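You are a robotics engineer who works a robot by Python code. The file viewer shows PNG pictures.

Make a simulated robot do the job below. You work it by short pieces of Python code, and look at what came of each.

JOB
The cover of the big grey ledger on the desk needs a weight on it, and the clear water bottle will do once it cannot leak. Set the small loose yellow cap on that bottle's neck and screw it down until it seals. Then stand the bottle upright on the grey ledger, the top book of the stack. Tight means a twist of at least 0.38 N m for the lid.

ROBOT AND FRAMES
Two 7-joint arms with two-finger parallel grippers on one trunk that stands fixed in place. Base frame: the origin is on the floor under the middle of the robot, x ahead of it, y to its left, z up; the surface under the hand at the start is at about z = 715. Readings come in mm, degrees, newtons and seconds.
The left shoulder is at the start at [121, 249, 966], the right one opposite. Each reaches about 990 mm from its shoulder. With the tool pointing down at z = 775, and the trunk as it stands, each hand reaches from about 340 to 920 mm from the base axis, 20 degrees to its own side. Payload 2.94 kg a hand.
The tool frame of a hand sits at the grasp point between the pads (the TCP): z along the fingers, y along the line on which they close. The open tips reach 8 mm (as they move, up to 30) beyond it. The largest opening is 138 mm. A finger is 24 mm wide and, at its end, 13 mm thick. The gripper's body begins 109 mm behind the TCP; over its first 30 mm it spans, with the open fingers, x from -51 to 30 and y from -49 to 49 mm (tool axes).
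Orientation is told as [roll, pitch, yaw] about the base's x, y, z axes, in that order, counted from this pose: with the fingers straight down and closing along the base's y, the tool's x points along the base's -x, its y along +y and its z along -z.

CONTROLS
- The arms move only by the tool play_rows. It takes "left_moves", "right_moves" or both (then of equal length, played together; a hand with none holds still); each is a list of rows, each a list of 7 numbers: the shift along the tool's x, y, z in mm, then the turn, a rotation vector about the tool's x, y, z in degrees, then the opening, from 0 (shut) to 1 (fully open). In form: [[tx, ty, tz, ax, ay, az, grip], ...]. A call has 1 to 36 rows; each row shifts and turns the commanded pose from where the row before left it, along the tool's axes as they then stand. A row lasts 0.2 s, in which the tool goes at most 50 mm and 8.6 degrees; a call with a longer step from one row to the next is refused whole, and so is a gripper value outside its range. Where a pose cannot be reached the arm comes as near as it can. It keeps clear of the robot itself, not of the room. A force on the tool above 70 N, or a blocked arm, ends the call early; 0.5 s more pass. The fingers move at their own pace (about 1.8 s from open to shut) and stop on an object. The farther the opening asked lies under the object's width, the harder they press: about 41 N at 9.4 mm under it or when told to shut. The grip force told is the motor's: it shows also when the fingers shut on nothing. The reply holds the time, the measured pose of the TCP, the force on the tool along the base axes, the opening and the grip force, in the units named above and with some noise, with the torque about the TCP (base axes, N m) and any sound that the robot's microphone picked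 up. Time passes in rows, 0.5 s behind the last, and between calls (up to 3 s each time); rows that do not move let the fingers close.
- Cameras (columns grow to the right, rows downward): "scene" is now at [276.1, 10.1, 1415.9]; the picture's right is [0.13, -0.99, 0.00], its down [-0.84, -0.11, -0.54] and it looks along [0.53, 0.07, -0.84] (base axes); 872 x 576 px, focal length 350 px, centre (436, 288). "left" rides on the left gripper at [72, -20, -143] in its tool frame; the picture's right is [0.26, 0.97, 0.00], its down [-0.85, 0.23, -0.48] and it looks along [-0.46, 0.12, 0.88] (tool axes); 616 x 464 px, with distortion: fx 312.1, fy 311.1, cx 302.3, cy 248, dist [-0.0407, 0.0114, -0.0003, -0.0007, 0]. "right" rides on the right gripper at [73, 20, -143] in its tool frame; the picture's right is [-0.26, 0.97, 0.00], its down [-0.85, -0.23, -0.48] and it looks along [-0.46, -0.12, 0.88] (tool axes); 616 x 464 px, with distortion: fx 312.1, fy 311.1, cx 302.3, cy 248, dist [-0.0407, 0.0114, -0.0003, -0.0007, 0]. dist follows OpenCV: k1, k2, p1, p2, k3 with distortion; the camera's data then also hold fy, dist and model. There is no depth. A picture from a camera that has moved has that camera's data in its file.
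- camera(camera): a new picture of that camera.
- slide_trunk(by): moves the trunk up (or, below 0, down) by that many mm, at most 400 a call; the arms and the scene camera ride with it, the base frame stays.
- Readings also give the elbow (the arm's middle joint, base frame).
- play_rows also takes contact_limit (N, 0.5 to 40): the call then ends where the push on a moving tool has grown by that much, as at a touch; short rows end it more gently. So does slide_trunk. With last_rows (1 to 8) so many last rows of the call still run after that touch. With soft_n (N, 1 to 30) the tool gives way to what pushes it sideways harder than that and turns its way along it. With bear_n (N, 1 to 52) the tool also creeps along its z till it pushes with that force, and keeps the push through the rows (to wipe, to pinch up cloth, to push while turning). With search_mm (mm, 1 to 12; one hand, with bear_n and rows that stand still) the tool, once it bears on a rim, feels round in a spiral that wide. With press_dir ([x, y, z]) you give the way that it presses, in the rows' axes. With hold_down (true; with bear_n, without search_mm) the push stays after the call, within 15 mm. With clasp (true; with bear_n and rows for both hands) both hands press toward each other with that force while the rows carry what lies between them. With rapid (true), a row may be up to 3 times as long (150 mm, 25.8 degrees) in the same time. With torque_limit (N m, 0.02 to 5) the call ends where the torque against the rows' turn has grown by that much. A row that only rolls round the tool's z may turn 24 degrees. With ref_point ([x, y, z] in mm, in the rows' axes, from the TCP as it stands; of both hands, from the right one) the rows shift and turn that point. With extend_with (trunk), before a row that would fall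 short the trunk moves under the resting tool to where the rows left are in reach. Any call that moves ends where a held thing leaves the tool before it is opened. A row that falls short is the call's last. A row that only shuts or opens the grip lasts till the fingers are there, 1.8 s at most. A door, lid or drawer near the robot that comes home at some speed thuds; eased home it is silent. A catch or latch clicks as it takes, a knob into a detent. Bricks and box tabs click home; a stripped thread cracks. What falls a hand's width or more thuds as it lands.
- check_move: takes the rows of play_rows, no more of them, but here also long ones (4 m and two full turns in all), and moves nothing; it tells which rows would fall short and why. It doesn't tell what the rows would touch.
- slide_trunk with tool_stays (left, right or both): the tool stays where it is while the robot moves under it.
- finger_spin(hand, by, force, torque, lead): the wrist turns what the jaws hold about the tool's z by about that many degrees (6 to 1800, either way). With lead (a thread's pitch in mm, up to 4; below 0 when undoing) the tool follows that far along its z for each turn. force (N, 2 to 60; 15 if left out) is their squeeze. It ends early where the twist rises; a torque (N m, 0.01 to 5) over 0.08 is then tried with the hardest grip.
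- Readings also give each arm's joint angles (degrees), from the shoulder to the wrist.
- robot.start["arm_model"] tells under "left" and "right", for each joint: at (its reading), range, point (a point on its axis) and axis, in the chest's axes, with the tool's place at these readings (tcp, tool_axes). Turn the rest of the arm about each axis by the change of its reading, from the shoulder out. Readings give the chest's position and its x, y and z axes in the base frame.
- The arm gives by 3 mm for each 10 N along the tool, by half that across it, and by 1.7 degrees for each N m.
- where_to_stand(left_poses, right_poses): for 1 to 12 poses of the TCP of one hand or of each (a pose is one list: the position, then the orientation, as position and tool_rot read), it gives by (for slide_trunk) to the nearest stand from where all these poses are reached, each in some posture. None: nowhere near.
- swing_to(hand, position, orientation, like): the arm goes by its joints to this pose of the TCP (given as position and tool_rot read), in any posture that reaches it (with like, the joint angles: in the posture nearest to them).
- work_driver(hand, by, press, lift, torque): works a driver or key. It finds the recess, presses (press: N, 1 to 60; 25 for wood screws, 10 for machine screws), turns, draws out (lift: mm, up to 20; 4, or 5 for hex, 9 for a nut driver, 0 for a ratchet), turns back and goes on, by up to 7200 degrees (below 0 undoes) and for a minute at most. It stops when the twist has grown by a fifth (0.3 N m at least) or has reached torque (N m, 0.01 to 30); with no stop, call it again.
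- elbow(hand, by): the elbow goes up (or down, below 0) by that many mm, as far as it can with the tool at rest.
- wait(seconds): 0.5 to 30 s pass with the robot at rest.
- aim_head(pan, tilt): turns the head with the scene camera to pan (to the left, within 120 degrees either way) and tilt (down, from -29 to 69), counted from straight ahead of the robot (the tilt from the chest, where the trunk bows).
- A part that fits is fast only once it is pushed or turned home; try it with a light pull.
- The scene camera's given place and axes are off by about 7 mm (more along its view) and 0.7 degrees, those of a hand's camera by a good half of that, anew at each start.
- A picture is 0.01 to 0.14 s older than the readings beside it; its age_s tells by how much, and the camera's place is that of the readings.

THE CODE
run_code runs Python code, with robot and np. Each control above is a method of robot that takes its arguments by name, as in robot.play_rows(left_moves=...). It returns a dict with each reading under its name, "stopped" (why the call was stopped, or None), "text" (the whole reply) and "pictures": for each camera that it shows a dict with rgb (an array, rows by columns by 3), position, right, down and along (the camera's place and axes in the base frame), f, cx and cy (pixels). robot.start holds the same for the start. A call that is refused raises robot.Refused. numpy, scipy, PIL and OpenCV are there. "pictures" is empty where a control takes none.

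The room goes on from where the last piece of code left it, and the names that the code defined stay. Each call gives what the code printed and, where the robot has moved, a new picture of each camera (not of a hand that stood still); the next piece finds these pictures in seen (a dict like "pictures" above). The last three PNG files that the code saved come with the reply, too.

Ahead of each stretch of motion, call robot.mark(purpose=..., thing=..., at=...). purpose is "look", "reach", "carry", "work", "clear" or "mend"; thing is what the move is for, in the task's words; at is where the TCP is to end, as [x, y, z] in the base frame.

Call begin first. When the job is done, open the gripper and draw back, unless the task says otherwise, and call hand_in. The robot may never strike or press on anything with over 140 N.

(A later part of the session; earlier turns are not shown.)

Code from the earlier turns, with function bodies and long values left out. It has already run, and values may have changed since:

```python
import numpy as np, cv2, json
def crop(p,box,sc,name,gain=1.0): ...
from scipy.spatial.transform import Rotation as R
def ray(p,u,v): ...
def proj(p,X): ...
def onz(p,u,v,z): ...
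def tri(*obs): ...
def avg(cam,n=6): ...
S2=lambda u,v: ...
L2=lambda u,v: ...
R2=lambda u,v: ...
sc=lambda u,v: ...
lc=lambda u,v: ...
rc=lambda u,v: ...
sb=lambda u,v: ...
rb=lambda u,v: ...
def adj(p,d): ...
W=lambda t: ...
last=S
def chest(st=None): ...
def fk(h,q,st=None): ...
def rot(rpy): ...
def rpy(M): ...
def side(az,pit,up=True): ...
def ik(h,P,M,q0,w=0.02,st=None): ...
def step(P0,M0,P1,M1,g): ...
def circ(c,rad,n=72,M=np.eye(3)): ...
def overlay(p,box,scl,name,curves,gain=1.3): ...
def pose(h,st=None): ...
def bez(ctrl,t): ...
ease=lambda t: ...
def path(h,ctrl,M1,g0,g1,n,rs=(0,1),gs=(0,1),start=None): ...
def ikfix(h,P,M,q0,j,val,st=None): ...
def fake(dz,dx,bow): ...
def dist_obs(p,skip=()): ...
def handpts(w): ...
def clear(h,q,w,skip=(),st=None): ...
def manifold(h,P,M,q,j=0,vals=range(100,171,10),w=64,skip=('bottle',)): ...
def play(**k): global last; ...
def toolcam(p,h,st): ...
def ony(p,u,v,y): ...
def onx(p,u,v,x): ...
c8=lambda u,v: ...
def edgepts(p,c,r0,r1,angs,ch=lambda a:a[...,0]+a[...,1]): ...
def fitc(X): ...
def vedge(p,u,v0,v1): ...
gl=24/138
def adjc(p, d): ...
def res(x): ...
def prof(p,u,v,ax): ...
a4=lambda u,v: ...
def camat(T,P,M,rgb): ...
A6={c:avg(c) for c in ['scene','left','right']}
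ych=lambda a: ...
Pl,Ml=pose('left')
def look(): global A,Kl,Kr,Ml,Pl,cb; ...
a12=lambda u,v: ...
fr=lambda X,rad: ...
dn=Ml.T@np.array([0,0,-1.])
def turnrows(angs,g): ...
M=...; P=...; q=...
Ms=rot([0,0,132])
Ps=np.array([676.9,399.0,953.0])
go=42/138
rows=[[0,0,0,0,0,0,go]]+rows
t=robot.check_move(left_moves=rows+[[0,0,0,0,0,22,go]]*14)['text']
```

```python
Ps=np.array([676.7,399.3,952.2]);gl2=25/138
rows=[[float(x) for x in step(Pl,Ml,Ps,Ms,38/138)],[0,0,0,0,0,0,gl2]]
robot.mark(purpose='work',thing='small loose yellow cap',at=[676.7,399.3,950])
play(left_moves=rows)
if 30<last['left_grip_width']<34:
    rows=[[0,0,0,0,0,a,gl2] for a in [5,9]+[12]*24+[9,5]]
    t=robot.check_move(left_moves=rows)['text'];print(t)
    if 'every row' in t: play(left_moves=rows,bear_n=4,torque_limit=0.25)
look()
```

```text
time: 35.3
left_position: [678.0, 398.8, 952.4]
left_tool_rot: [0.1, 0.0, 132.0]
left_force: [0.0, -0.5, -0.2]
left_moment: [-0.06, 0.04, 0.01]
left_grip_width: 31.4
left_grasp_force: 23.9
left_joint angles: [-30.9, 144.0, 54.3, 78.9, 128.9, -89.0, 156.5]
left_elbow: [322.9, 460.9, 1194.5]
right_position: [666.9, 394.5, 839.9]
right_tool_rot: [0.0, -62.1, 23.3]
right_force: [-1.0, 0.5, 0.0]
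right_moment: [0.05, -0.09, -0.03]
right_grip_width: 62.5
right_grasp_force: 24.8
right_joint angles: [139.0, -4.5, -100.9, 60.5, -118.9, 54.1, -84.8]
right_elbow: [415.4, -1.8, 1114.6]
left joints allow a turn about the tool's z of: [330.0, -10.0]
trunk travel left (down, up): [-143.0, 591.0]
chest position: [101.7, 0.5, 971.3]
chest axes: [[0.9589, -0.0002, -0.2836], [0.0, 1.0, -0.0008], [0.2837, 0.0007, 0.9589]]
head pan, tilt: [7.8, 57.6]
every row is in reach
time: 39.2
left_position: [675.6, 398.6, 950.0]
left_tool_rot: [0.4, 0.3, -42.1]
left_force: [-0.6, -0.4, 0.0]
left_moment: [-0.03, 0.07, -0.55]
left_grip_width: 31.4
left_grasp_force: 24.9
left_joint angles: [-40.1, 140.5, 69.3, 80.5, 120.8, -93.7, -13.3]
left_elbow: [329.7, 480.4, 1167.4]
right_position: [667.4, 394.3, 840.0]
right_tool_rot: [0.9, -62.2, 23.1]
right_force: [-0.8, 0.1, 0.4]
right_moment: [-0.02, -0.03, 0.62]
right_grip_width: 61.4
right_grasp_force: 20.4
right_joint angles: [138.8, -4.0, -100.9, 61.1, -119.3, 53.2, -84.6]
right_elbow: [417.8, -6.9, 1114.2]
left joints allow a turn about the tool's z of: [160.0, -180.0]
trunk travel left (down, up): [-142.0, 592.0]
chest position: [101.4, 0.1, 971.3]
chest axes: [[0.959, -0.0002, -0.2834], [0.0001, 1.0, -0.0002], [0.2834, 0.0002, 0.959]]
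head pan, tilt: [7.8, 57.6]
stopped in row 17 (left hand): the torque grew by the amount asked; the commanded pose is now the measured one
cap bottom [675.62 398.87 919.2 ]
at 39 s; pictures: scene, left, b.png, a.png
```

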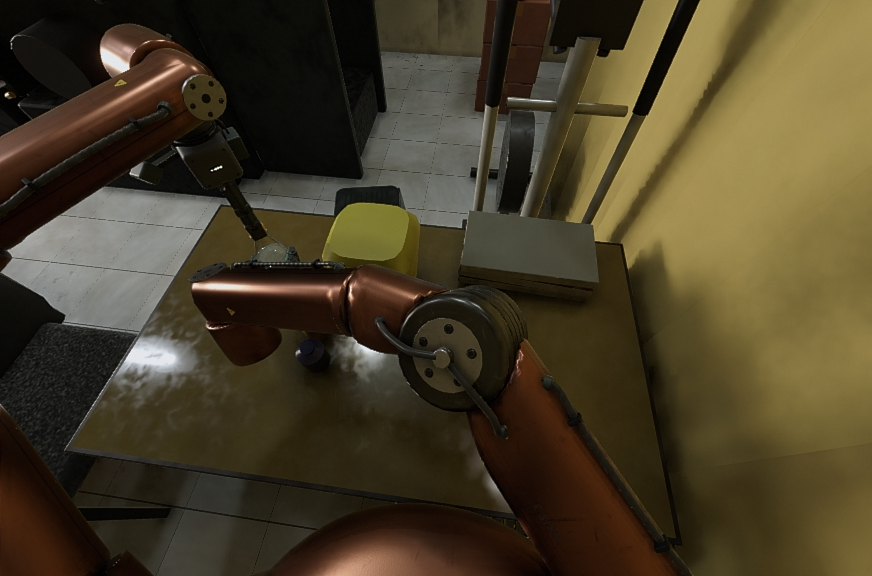

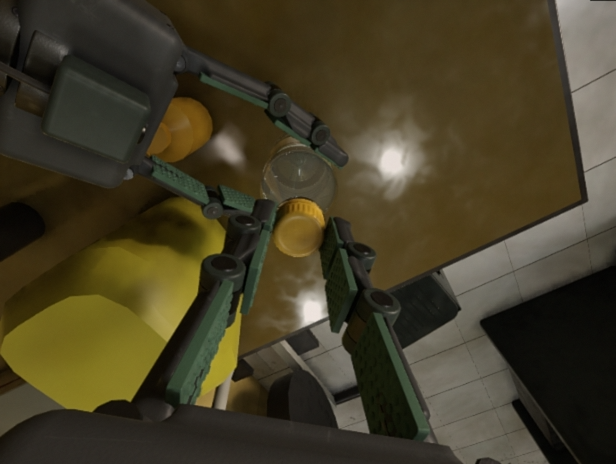

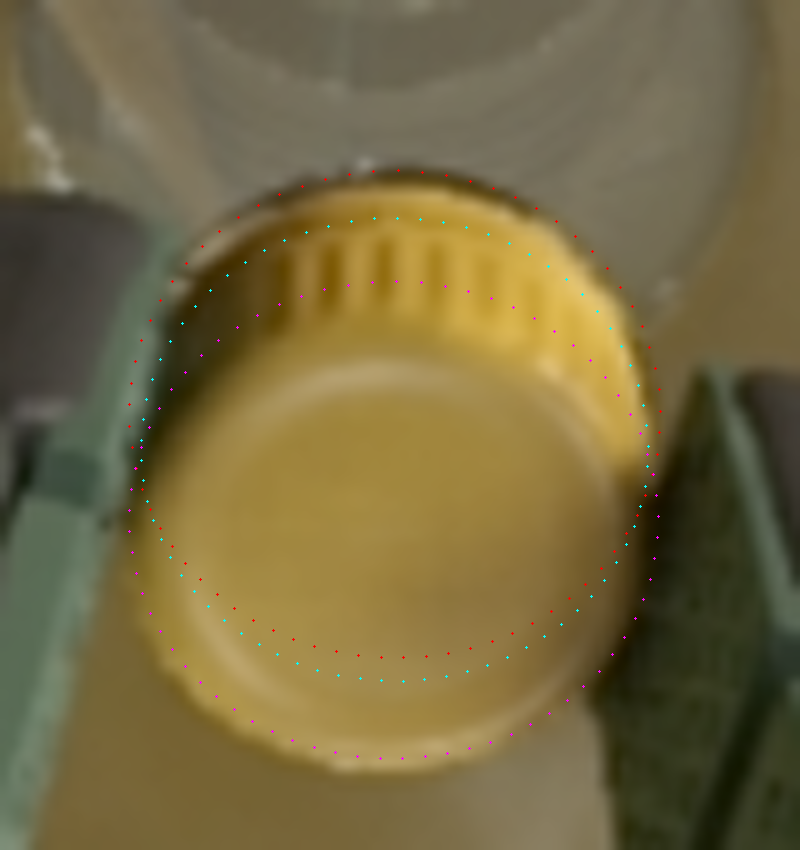

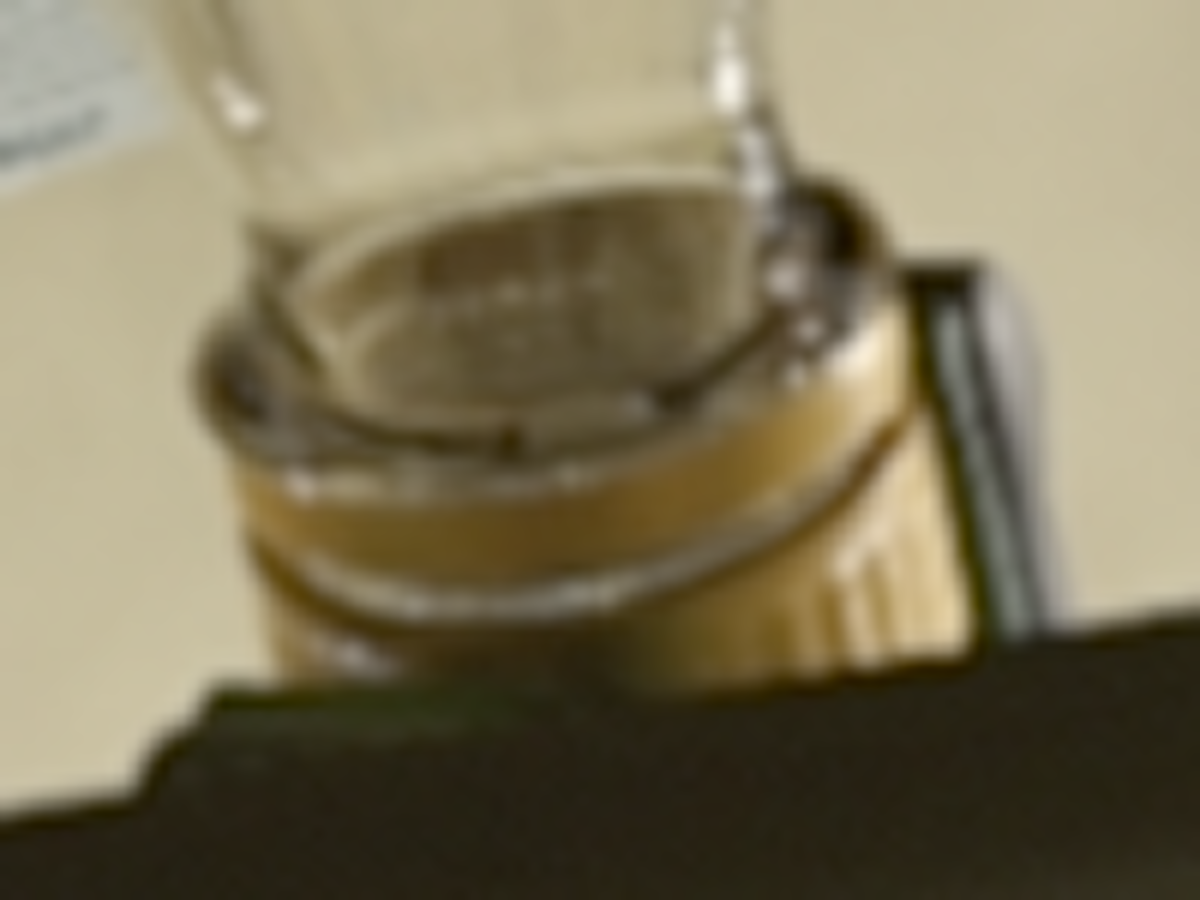

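```python
A9=A
im=np.hstack([A6['right']['rgb'][0:410,190:400],A['right']['rgb'][0:410,190:400]])
crop({'rgb':im},(0,0,420,410),3.5,'a.png',1.5)
print([k for k in last if 'sound' in k or 'heard' in k])
```

```text
[]
at 39 s; pictures: a.png
```

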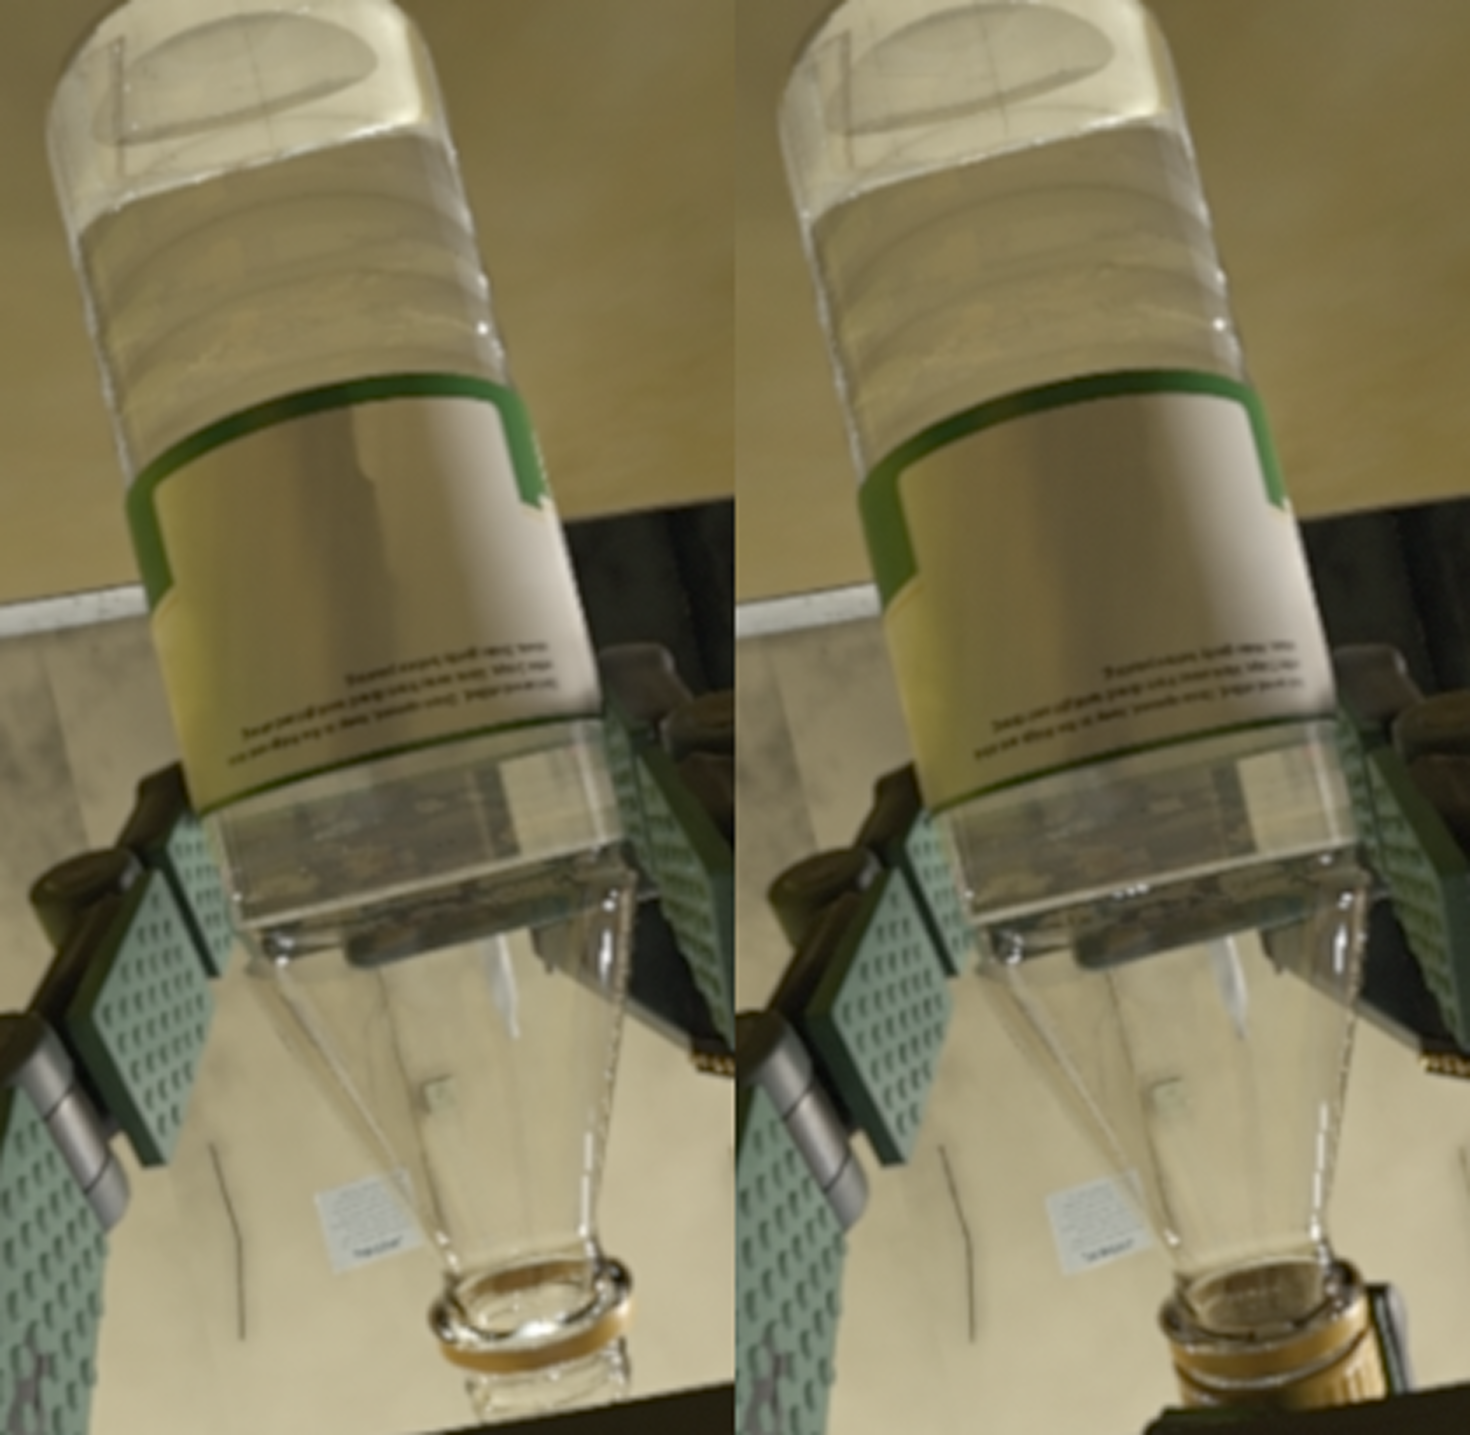

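```python
gr=52.8/138
robot.mark(purpose='work',thing='small loose yellow cap',at=[676,399,950])
play(left_moves=[[0,0,0,0,0,1,gl2]]*5,right_moves=[[0,0,0,0,0,0,gr]]*5)
look()
def shift(a,b,box):
    f=lambda p:p['rgb'][box[1]:box[3],box[0]:box[2]].mean(2).astype(np.float32)
    hp=lambda x:x-cv2.GaussianBlur(x,(0,0),3)
    x,y=hp(f(a)),hp(f(b));return cv2.phaseCorrelate(x,y,cv2.createHanningWindow(x.shape[::-1],cv2.CV_32F))
print('label',shift(A9['right'],A['right'],(262,178,342,212)),'knurl',shift(A9['left'],A['left'],(284,200,312,216)))
```

```text
time: 40.7
left_position: [675.8, 398.8, 949.9]
left_tool_rot: [0.4, 0.0, -42.6]
left_force: [1.0, -3.6, 0.8]
left_moment: [-0.03, -0.03, 0.39]
left_grip_width: 31.4
left_grasp_force: 23.3
left_joint angles: [-40.0, 140.3, 69.2, 80.7, 120.9, -93.4, -13.8]
left_elbow: [329.8, 482.2, 1169.1]
right_position: [668.4, 395.7, 839.4]
right_tool_rot: [0.6, -62.2, 21.6]
right_force: [-1.2, 5.2, 1.6]
right_moment: [-0.14, -0.11, -0.27]
right_grip_width: 61.6
right_grasp_force: 32.1
right_joint angles: [138.9, -5.1, -100.8, 59.5, -118.5, 54.9, -84.5]
right_elbow: [410.9, -1.0, 1111.6]
left joints allow a turn about the tool's z of: [160.0, -190.0]
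right joints allow a turn about the tool's z of: [280.0, -90.0]
trunk travel left (down, up): [-142.0, 592.0]
chest position: [101.3, 0.4, 971.4]
chest axes: [[0.959, -0.0002, -0.2833], [0.0, 1.0, -0.0006], [0.2833, 0.0006, 0.959]]
head pan, tilt: [7.8, 57.6]
cap bottom [675.95 398.96 919.1 ]
label ((-0.17002176842525785, -0.1730920127898763), 0.9119052294227812) knurl ((0.47652230366979076, 1.331604635647282), 0.5453443636496862)
at 41 s; pictures: scene, b.png, a.png
```

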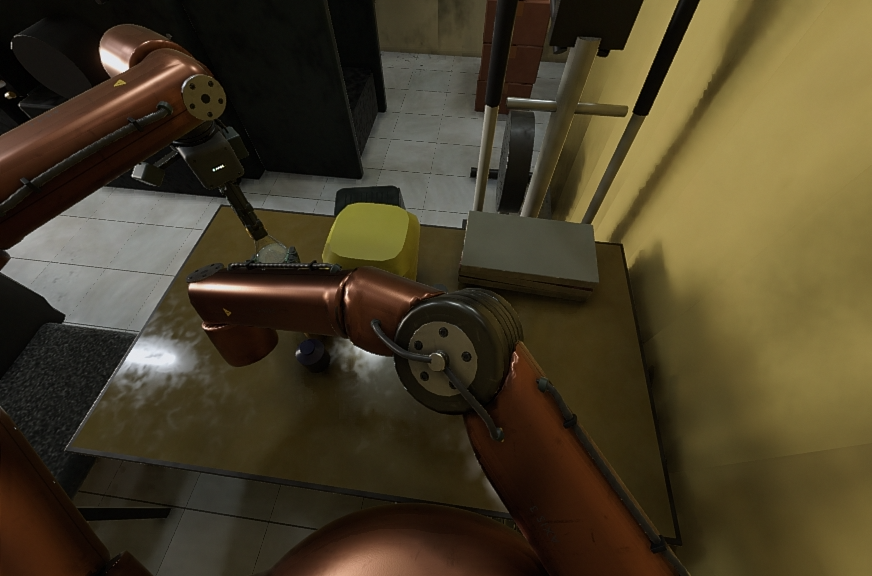

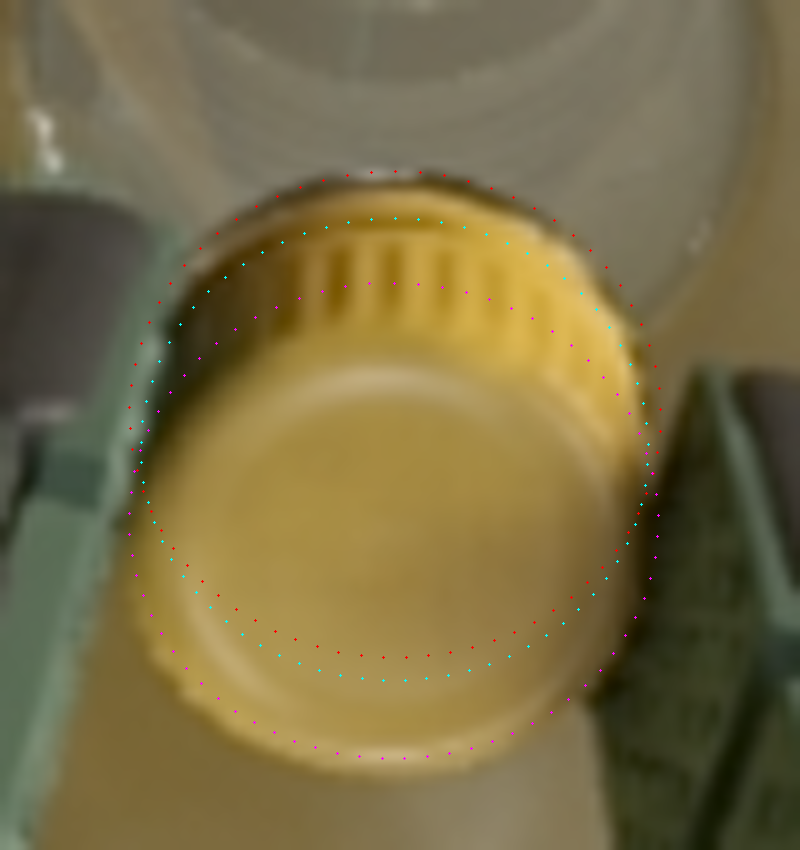

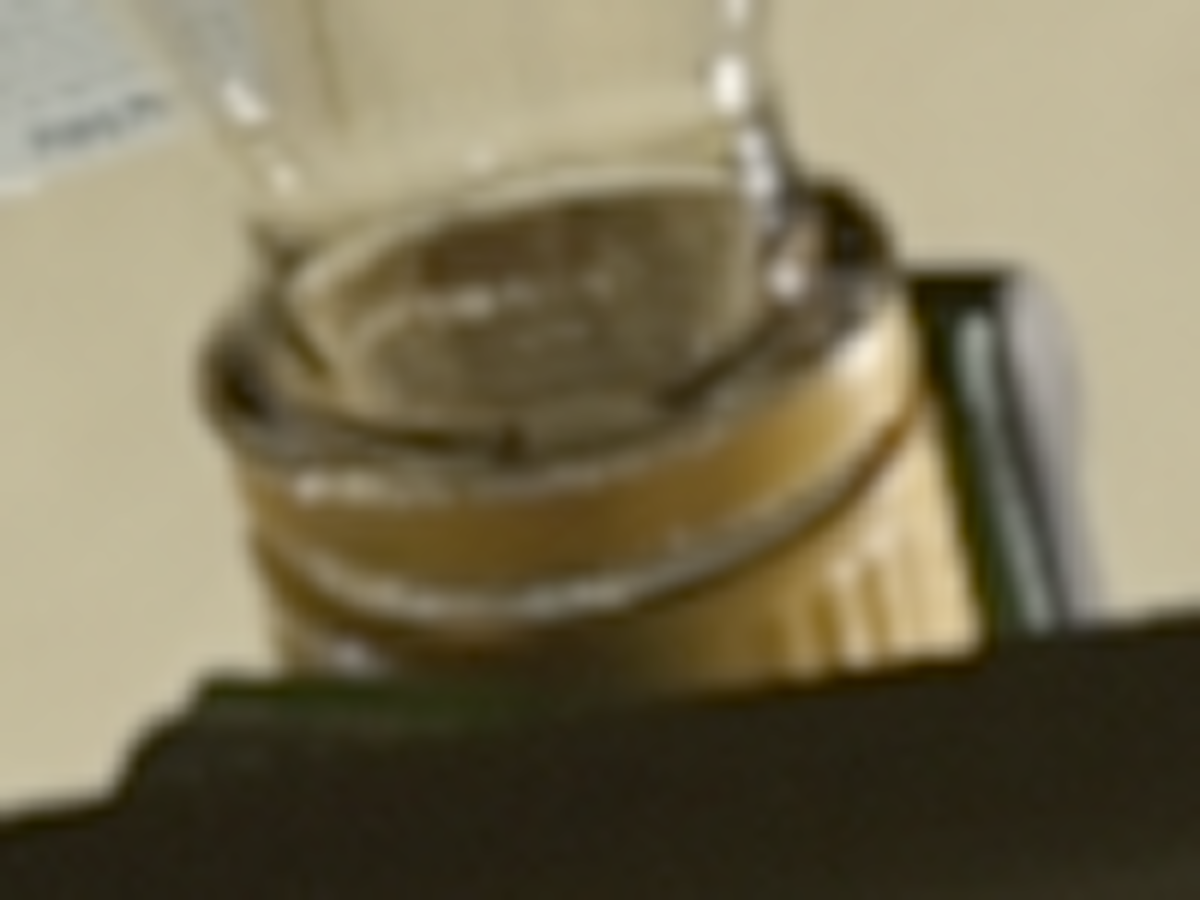

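```python
A10=A
play(left_moves=[[0,0,0,0,0,.7,gl2]]*2)
look()
print('label',shift(A10['right'],A['right'],(262,178,342,212)),'knurl',shift(A10['left'],A['left'],(284,200,312,216)))
```

```text
time: 41.5
left_position: [676.8, 398.6, 950.1]
left_tool_rot: [0.2, -0.1, -44.1]
left_force: [0.4, -2.5, -0.1]
left_moment: [-0.08, -0.01, 0.46]
left_grip_width: 31.4
left_grasp_force: 23.3
left_joint angles: [-40.1, 140.4, 69.3, 80.5, 121.0, -93.4, -15.4]
left_elbow: [328.3, 478.5, 1169.1]
right_position: [668.7, 395.4, 839.5]
right_tool_rot: [0.8, -62.1, 21.2]
right_force: [-0.2, 3.7, 0.8]
right_moment: [-0.05, -0.1, -0.4]
right_grip_width: 61.6
right_grasp_force: 32.2
right_joint angles: [138.9, -5.2, -100.7, 59.3, -118.4, 55.0, -84.6]
right_elbow: [410.9, -1.0, 1111.6]
left joints allow a turn about the tool's z of: [160.0, -190.0]
trunk travel left (down, up): [-142.0, 592.0]
chest position: [101.4, 0.4, 971.4]
chest axes: [[0.959, -0.0002, -0.2833], [0.0, 1.0, -0.0006], [0.2833, 0.0006, 0.959]]
head pan, tilt: [7.8, 57.6]
cap bottom [676.91 398.64 919.3 ]
label ((-0.007999611396549255, 0.0037886756825606938), 0.9383362067242463) knurl ((0.8104643307210715, 0.28144892319492154), 0.3737885425488154)
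at 42 s; pictures: scene, b.png, a.png
```

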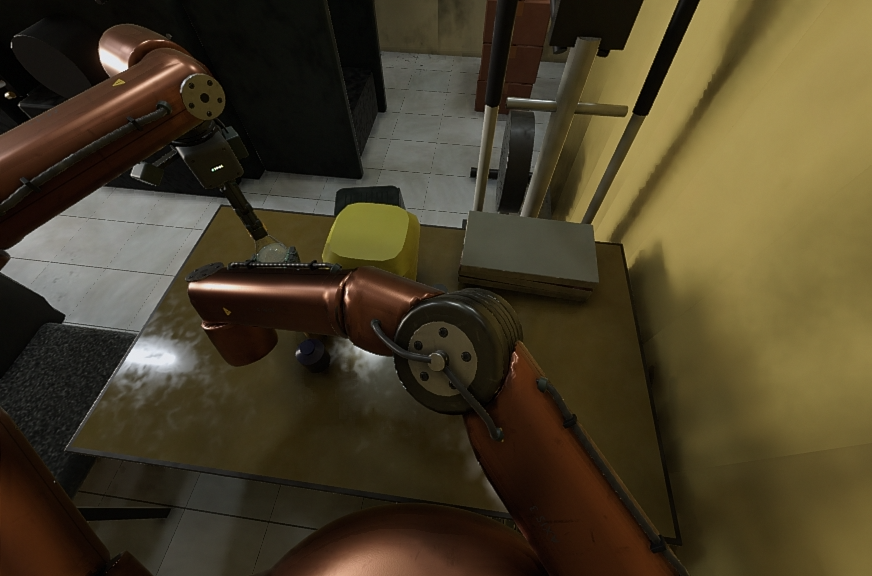

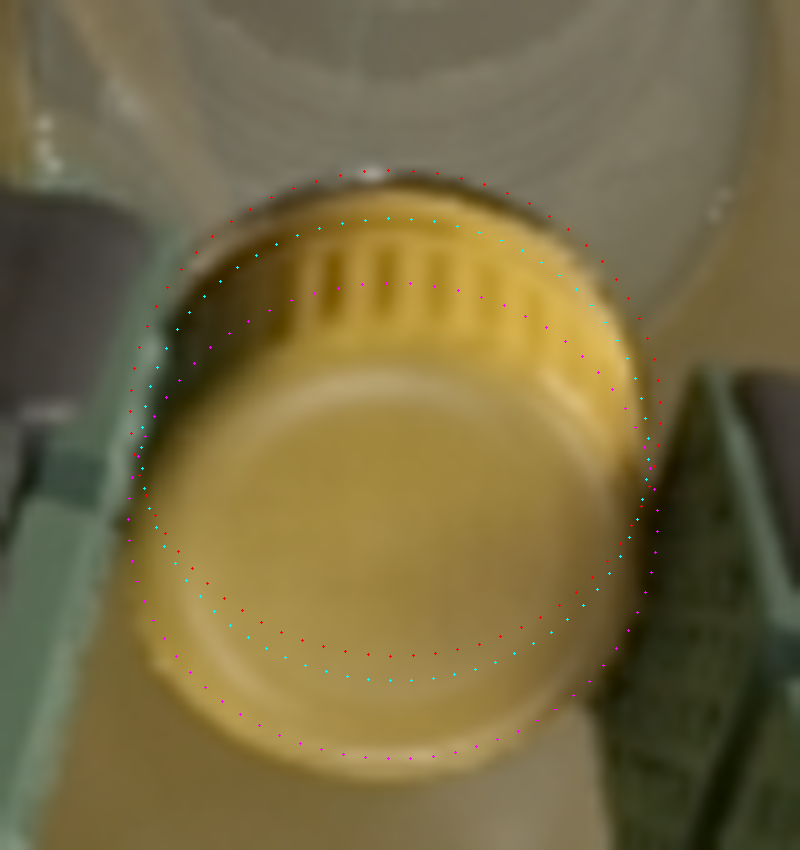

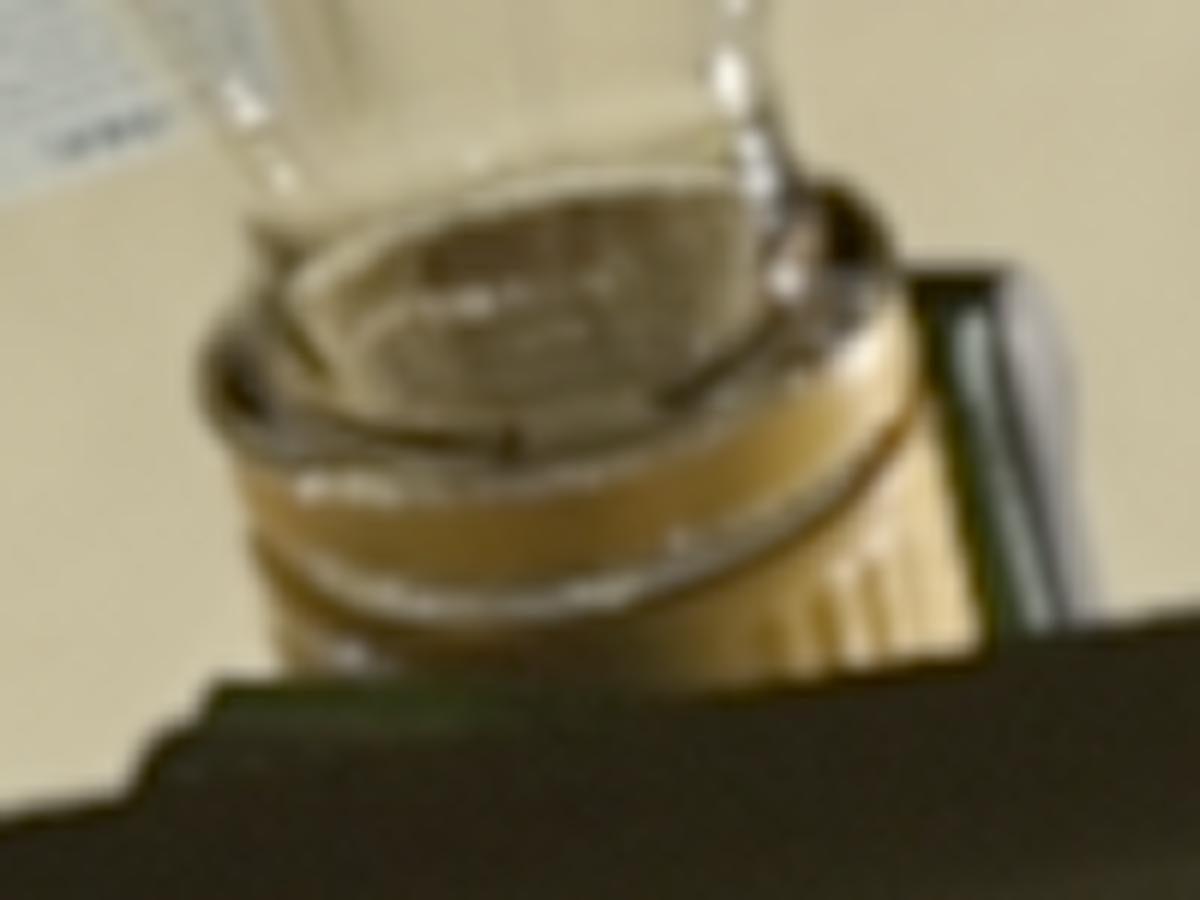

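```python
Pl,Ml=pose('left');Pe=np.array([590,590,1050.])
rows,ps=path('left',[Pl+[0,0,70],Pl+[-10,30,105],Pe],Ml,48/138,70/138,13,gs=(.2,1))
rows=[[0,0,0,0,0,0,48/138]]+rows
t=robot.check_move(left_moves=rows)['text'];print(t)
if 'every row' in t:
    robot.mark(purpose='clear',thing='small loose yellow cap',at=[float(x) for x in Pe])
    play(left_moves=rows)
    A={c:avg(c,4) for c in ['scene','left','right']};A11=A;st11=last
    crop(A['right'],(295,345,395,420),12,'a.png',1.6);crop(A['scene'],(225,200,295,270),12,'b.png',1.6)
```

```text
every row is in reach
time: 46.0
left_position: [593.3, 589.9, 1049.3]
left_tool_rot: [0.3, 0.1, -45.0]
left_force: [0.4, -0.2, 0.2]
left_moment: [-0.01, -0.01, -0.02]
left_grip_width: 69.5
left_grasp_force: 0.1
left_joint angles: [-33.3, 128.8, 70.7, 64.7, 112.6, -112.5, -38.5]
left_elbow: [270.6, 533.2, 1162.5]
right_position: [667.7, 394.9, 839.0]
right_tool_rot: [0.7, -62.2, 22.1]
right_force: [0.4, 0.7, 1.7]
right_moment: [-0.01, -0.13, 0.01]
right_grip_width: 61.6
right_grasp_force: 32.0
right_joint angles: [138.8, -4.8, -100.9, 60.1, -118.9, 54.3, -84.3]
right_elbow: [413.6, -2.8, 1113.8]
left joints allow a turn about the tool's z of: [130.0, -210.0]
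trunk travel left (down, up): [-142.0, 592.0]
chest position: [100.9, 0.4, 972.2]
chest axes: [[0.9594, -0.0001, -0.2822], [0.0, 1.0, -0.0006], [0.2822, 0.0006, 0.9594]]
head pan, tilt: [7.8, 57.6]
at 46 s; pictures: scene, left, a.png, b.png
```

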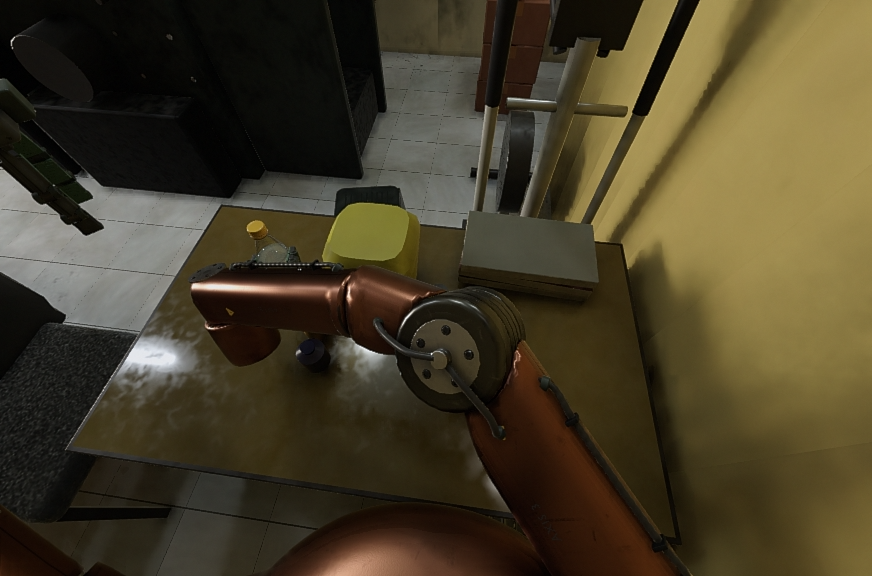

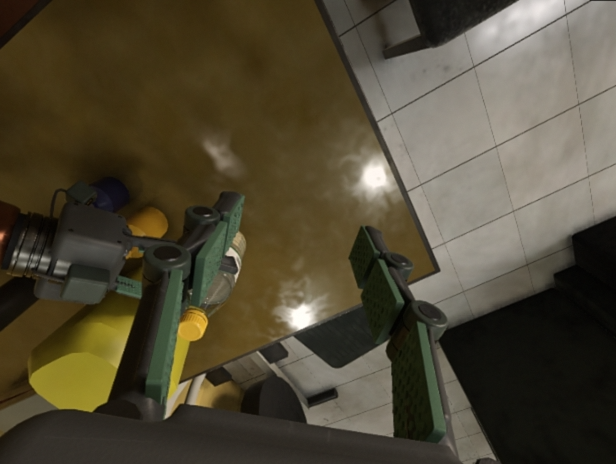

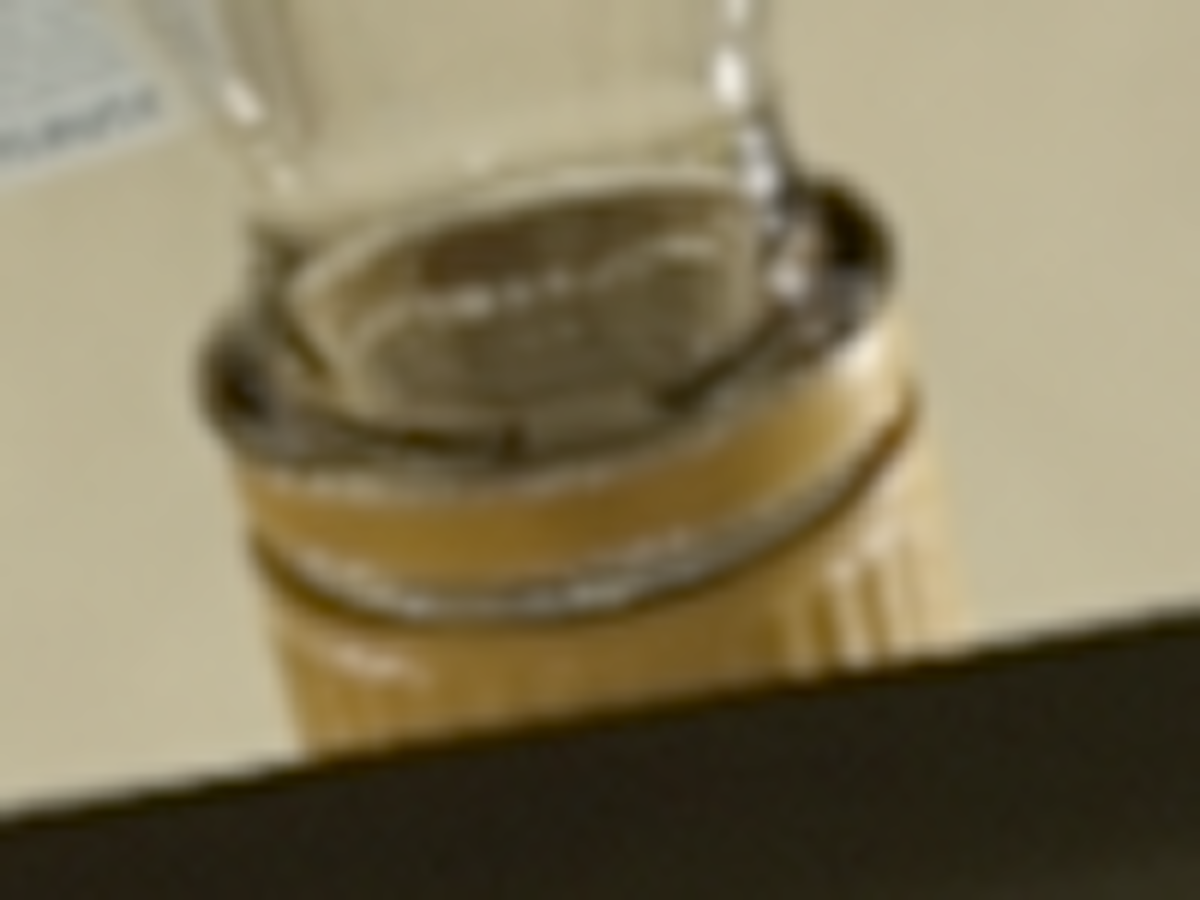

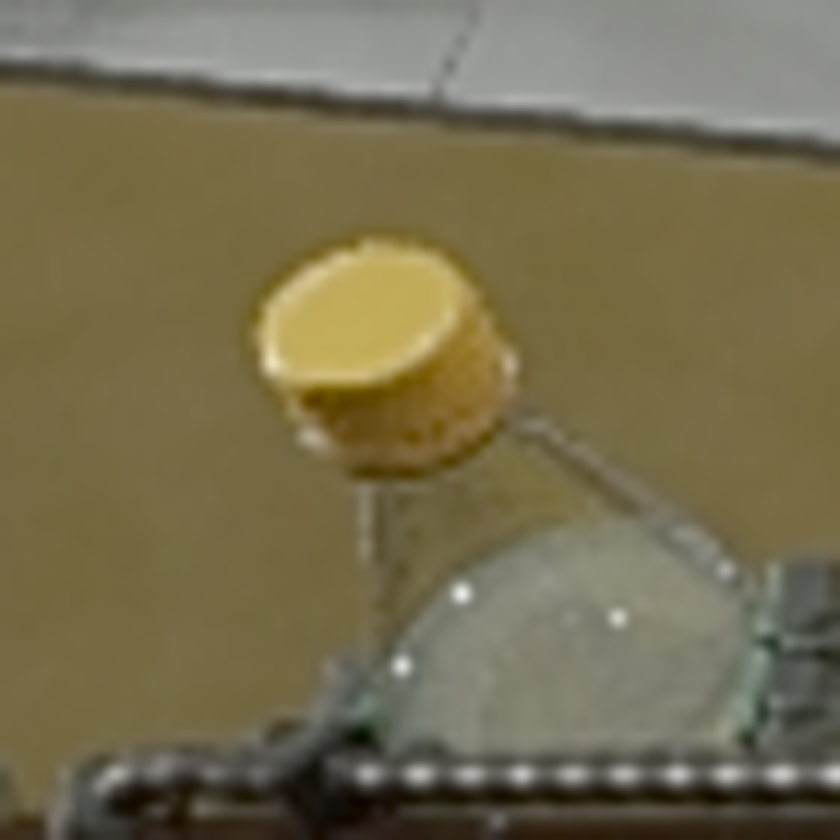

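```python
Pr,Mr=pose('right');bot_t=Mr.T@(np.array([676.7,399.3,715])-Pr);print(bot_t)
Rz=lambda a:R.from_euler('z',a,degrees=True).as_matrix()
Me=Rz(-30)@Mr;Bt=np.array([822,-110,790.7]);Pe=Bt-Me@bot_t;Ph=Pe+[0,0,40]
rows,ps=path('right',[Pr+[0,0,230],(665,420,1160),(740,120,1130),(805,-110,1150),Ph],Me,gr,gr,32,rs=(.25,.9))
print(robot.check_move(right_moves=rows+[step(Ph,Me,Pe,Me,gr)])['text'])
q=np.array(last['right_joint angles'])
for P,M in ps[1::2]+[(Pe,Me),(Pe-90*Me[:,2]+[0,0,10],Me)]:
    q,e=ik('right',P,M,q);b=P+M@bot_t;d=dist_obs(circ(b,32,24),('bottle',))
    print(b.round(),q.round(),round(e,1),fk('right',q)[2][3].round(),clear('right',q,64,('bottle',)),sorted((int(v.min()),k) for k,v in d.items() if k!='table')[0])
```

```text
[105.03  -0.12  66.68]
every row is in reach
[677. 399. 723.] [ 139.   -4. -100.   60. -118.   54.  -85.] 0.0 [ 413.   -4. 1117.] [(34, 'hand-blue'), (34, 'hand-orangeS'), (38, 'hand-orange')] (69, 'orangeS')
[677. 399. 746.] [ 140.   -3.  -99.   60. -116.   55.  -88.] 0.0 [ 412.   -9. 1129.] [(40, 'hand-can'), (47, 'hand-orange'), (54, 'hand-orangeS')] (69, 'orangeS')
[677. 399. 784.] [ 142.   -1.  -97.   59. -113.   55.  -92.] 0.0 [ 409.  -17. 1146.] [(40, 'hand-can'), (76, 'hand-orange'), (89, 'hand-orangeS')] (69, 'orangeS')
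[678. 398. 834.] [ 145.    2.  -94.   58. -110.   57.  -98.] 0.0 [ 406.  -27. 1167.] [(63, 'hand-can'), (122, 'hand-orange'), (129, 'arm-can')] (79, 'orangeS')
[681. 386. 895.] [ 147.    5.  -91.   56. -106.   59. -104.] 0.0 [ 401.  -43. 1191.] [(101, 'hand-can'), (148, 'arm-wall'), (167, 'arm-yel')] (74, 'can')
[692. 347. 952.] [ 149.   11.  -89.   58. -103.   62. -108.] 0.0 [ 402.  -76. 1219.] [(134, 'hand-can'), (148, 'arm-wall'), (193, 'arm-yel')] (47, 'can')
[710. 280. 984.] [ 150.   20.  -90.   66. -102.   64. -109.] 0.0 [ 408. -129. 1243.] [(148, 'arm-wall'), (163, 'hand-black'), (164, 'hand-can')] (64, 'can')
[731. 204. 996.] [ 150.   29.  -92.   73. -102.   65. -107.] 0.0 [ 412. -187. 1257.] [(138, 'hand-black'), (148, 'arm-wall'), (176, 'hand-can')] (76, 'can')
[752. 126. 996.] [ 149.   38.  -94.   80. -103.   66. -106.] 0.0 [ 412. -241. 1262.] [(129, 'hand-black'), (137, 'arm-wall'), (162, 'hand-yel')] (76, 'can')
[772.  53. 986.] [ 148.   45.  -97.   85. -105.   66. -104.] 0.0 [ 409. -288. 1259.] [(96, 'arm-wall'), (119, 'hand-black'), (152, 'hand-yel')] (68, 'can')
[791. -13. 967.] [ 147.   50.  -99.   90. -108.   66. -102.] 0.0 [ 407. -327. 1251.] [(57, 'arm-wall'), (102, 'hand-black'), (140, 'hand-yel')] (95, 'can')
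[806. -65. 936.] [ 145.   54. -102.   93. -111.   66.  -99.] 0.0 [ 408. -354. 1238.] [(30, 'arm-wall'), (90, 'hand-black'), (124, 'hand-yel')] (138, 'can')
[816. -96. 897.] [ 142.   56. -104.   96. -116.   65.  -94.] 0.0 [ 414. -367. 1224.] [(18, 'arm-wall'), (74, 'hand-black'), (108, 'hand-yel')] (105, 'ledger')
[ 820. -107.  862.] [ 140.   56. -105.   98. -119.   65.  -90.] 0.0 [ 423. -368. 1212.] [(16, 'arm-wall'), (63, 'hand-black'), (101, 'arm-black')] (70, 'ledger')
[ 822. -110.  839.] [ 138.   55. -106.   99. -122.   65.  -87.] 0.0 [ 430. -367. 1204.] [(17, 'arm-wall'), (63, 'hand-black'), (86, 'arm-black')] (47, 'ledger')
[ 822. -110.  831.] [ 138.   55. -106.   99. -123.   65.  -86.] 0.0 [ 432. -366. 1201.] [(18, 'arm-wall'), (63, 'hand-black'), (81, 'arm-black')] (39, 'ledger')
[ 822. -110.  791.] [ 134.   53. -107.  101. -127.   65.  -81.] 0.0 [ 445. -362. 1186.] [(23, 'arm-wall'), (56, 'arm-black'), (61, 'arm-yel')] (0, 'ledger')
[ 743. -100.  843.] [ 143.   57. -105.  112. -121.   73.  -80.] 0.0 [ 410. -375. 1225.] [(9, 'arm-wall'), (22, 'hand-yel'), (47, 'hand-black')] (51, 'ledger')
at 46 s; pictures: scene
```

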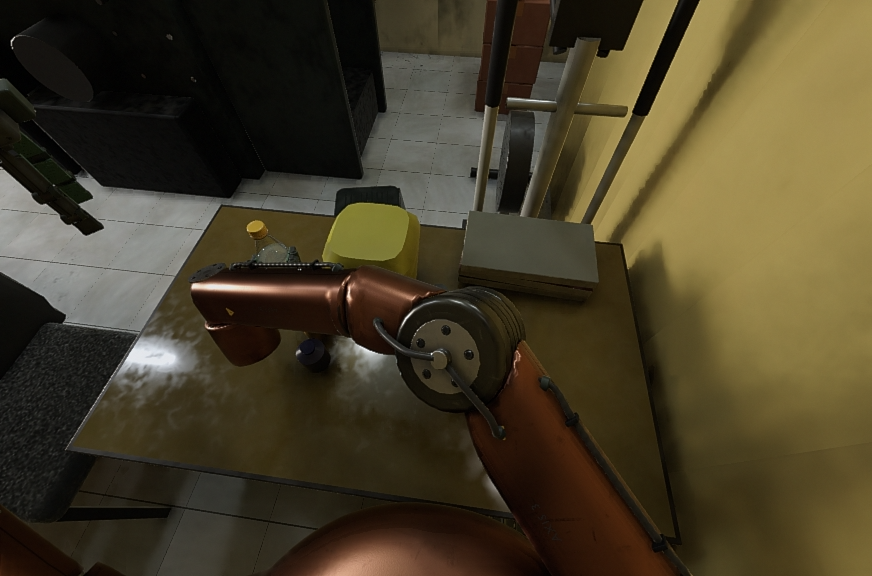

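```python
print('wall near',[onz(*W(S2(*p)),0)[:2].round() for p in [(1143,1065),(1148,1140)]])
Bt=np.array([825,-95,790.7]);Pe=Bt-Me@bot_t
Pm=np.array([808,-45,925])-Me@bot_t
rows,ps=path('right',[Pr+[0,0,230],(665,420,1150),(735,140,1125),(785,-15,1115),Pm],Me,gr,gr,28,rs=(.25,1))
print(min(min(v.min() for k,v in dist_obs(circ(P+M@bot_t,32,24),('bottle',)).items() if k!='table') for P,M in ps))
t=robot.check_move(right_moves=rows)['text'];print(t)
if 'every row' in t:
    robot.mark(purpose='carry',thing='clear water bottle',at=[float(x) for x in Pe])
    play(right_moves=rows)
```

```text
wall near [array([ 273., -448.]), array([ 174., -448.])]
46.83132979410548
every row is in reach
time: 52.0
left_position: [593.5, 589.8, 1049.2]
left_tool_rot: [0.3, 0.1, -45.0]
left_force: [-0.5, 0.1, 0.2]
left_moment: [0.0, 0.01, 0.01]
left_grip_width: 69.5
left_grasp_force: 0.1
left_joint angles: [-33.1, 128.7, 70.7, 64.7, 112.6, -112.6, -38.5]
left_elbow: [270.7, 533.8, 1160.7]
right_position: [799.9, -46.6, 1047.8]
right_tool_rot: [1.1, -61.9, -8.3]
right_force: [0.4, -0.1, -4.5]
right_moment: [-0.02, 0.02, -0.02]
right_grip_width: 61.6
right_grasp_force: 31.9
right_joint angles: [145.4, 49.2, -103.0, 90.1, -111.0, 68.7, -94.5]
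right_elbow: [419.7, -322.5, 1242.2]
right joints allow a turn about the tool's z of: [300.0, -80.0]
trunk travel left (down, up): [-142.0, 592.0]
chest position: [103.3, 1.0, 972.3]
chest axes: [[0.9589, -0.0001, -0.2839], [0.0, 1.0, -0.0003], [0.2839, 0.0003, 0.9589]]
head pan, tilt: [7.8, 57.6]
at 52 s; pictures: scene, right
```

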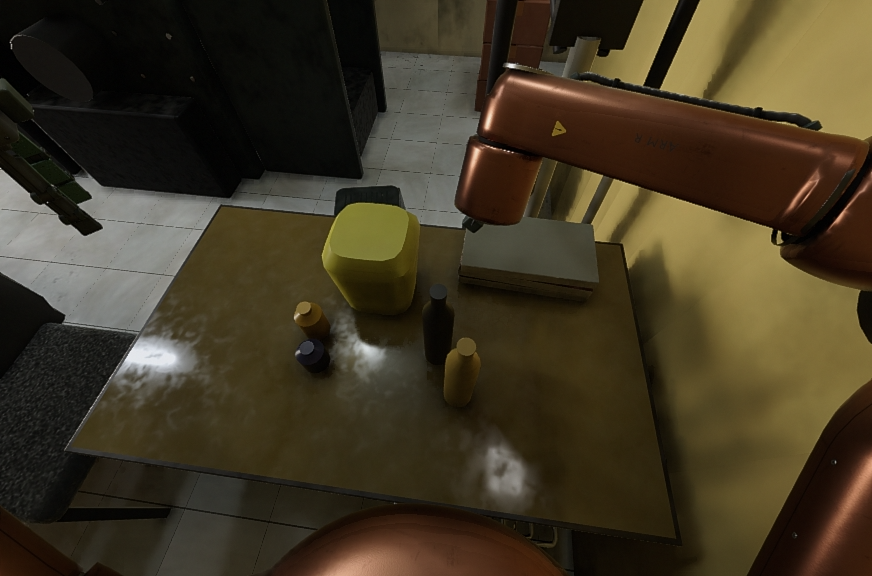

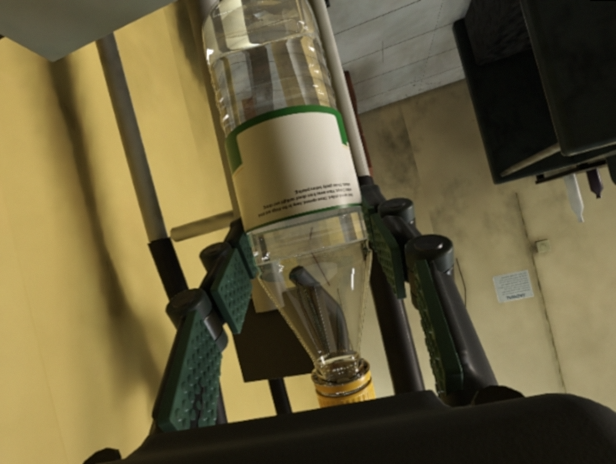

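```python
Ar=avg('right',4);print('label',shift(A11['right'],Ar,(262,178,342,212)),'ring',shift(A11['right'],Ar,(308,362,376,396)))
Pr2,Mr2=pose('right');Ph=Pe+[0,0,16]
rows,ps=path('right',[Pe+[0,0,100],Ph],Me,gr,gr,10)
q=np.array(last['right_joint angles']);ok=True
for P,M in ps[1::2]+[(Pe,Me)]:
    q,e=ik('right',P,M,q);c=clear('right',q,64,('bottle',));ok&=c[0][0]>20;print((P+M@bot_t).round(),fk('right',q)[2][3].round(),c)
t=robot.check_move(right_moves=rows)['text'];print(t)
if ok and 'every row' in t:
    robot.mark(purpose='carry',thing='clear water bottle',at=[float(x) for x in Pe])
    play(right_moves=rows)
    if last['stopped'] is None and last['right_force'][2]<-3:
        d_=Me.T@np.array([0,0,-1.])
        play(right_moves=[[float(x) for x in d_*k]+[0,0,0,gr] for k in [3,3,3]+[2]*11],contact_limit=5)
```

```text
label ((0.03471123629399386, 0.11699716114063108), 0.8132050057252248) ring ((0.5392555500779181, -0.1853183979043358), 0.48950760931144527)
[812. -56. 916.] [ 421. -329. 1238.] [(56, 'arm-wall'), (76, 'hand-black'), (115, 'hand-yel')]
[819. -77. 891.] [ 424. -343. 1228.] [(42, 'arm-wall'), (59, 'hand-black'), (108, 'hand-yel')]
[823. -91. 852.] [ 432. -350. 1214.] [(34, 'arm-wall'), (49, 'hand-black'), (86, 'arm-black')]
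[825. -95. 819.] [ 441. -349. 1202.] [(35, 'arm-wall'), (52, 'hand-black'), (64, 'arm-black')]
[825. -95. 807.] [ 445. -348. 1197.] [(37, 'arm-wall'), (52, 'hand-black'), (56, 'arm-black')]
[825. -95. 791.] [ 450. -345. 1190.] [(39, 'arm-wall'), (45, 'arm-black'), (52, 'hand-black')]
every row is in reach
time: 54.6
left_position: [593.2, 589.8, 1049.6]
left_tool_rot: [0.3, 0.1, -45.0]
left_force: [-0.2, 0.4, -1.2]
left_moment: [-0.01, -0.01, 0.02]
left_grip_width: 69.5
left_grasp_force: 0.0
left_joint angles: [-33.3, 128.8, 70.7, 64.7, 112.6, -112.5, -38.5]
left_elbow: [269.9, 530.1, 1164.8]
right_position: [815.5, -94.0, 932.0]
right_tool_rot: [0.3, -62.1, -7.5]
right_force: [-0.5, -0.5, -4.4]
right_moment: [0.0, 0.03, 0.02]
right_grip_width: 61.6
right_grasp_force: 31.9
right_joint angles: [136.9, 51.5, -108.0, 98.4, -124.2, 64.6, -82.4]
right_elbow: [445.7, -346.8, 1199.7]
right joints allow a turn about the tool's z of: [300.0, -110.0]
trunk travel left (down, up): [-142.0, 592.0]
chest position: [102.2, -0.1, 971.7]
chest axes: [[0.9593, -0.0001, -0.2823], [0.0, 1.0, -0.0002], [0.2823, 0.0002, 0.9593]]
head pan, tilt: [7.8, 57.6]
time: 56.9
left_position: [593.3, 589.9, 1049.0]
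left_tool_rot: [0.3, 0.1, -45.0]
left_force: [0.4, -0.4, 0.0]
left_moment: [-0.03, 0.01, 0.0]
left_grip_width: 69.5
left_grasp_force: 0.1
left_joint angles: [-33.3, 128.8, 70.6, 64.7, 112.6, -112.5, -38.5]
left_elbow: [269.1, 531.9, 1161.9]
right_position: [814.7, -92.1, 916.6]
right_tool_rot: [0.0, -62.5, -7.2]
right_force: [0.1, -0.4, -1.3]
right_moment: [-0.04, -0.09, 0.06]
right_grip_width: 61.6
right_grasp_force: 32.3
right_joint angles: [135.7, 50.7, -108.2, 99.2, -126.3, 65.1, -80.4]
right_elbow: [451.9, -342.6, 1189.9]
right joints allow a turn about the tool's z of: [300.0, -110.0]
trunk travel left (down, up): [-143.0, 591.0]
chest position: [102.3, -0.0, 971.6]
chest axes: [[0.9593, 0.0, -0.2825], [0.0, 1.0, -0.0003], [0.2825, 0.0003, 0.9593]]
head pan, tilt: [7.8, 57.6]
stopped in row 9 (right hand): the force on the tool changed by as much as was asked; the commanded pose now lies on the row's line, as far along as the tool got
at 57 s; pictures: scene, right
```

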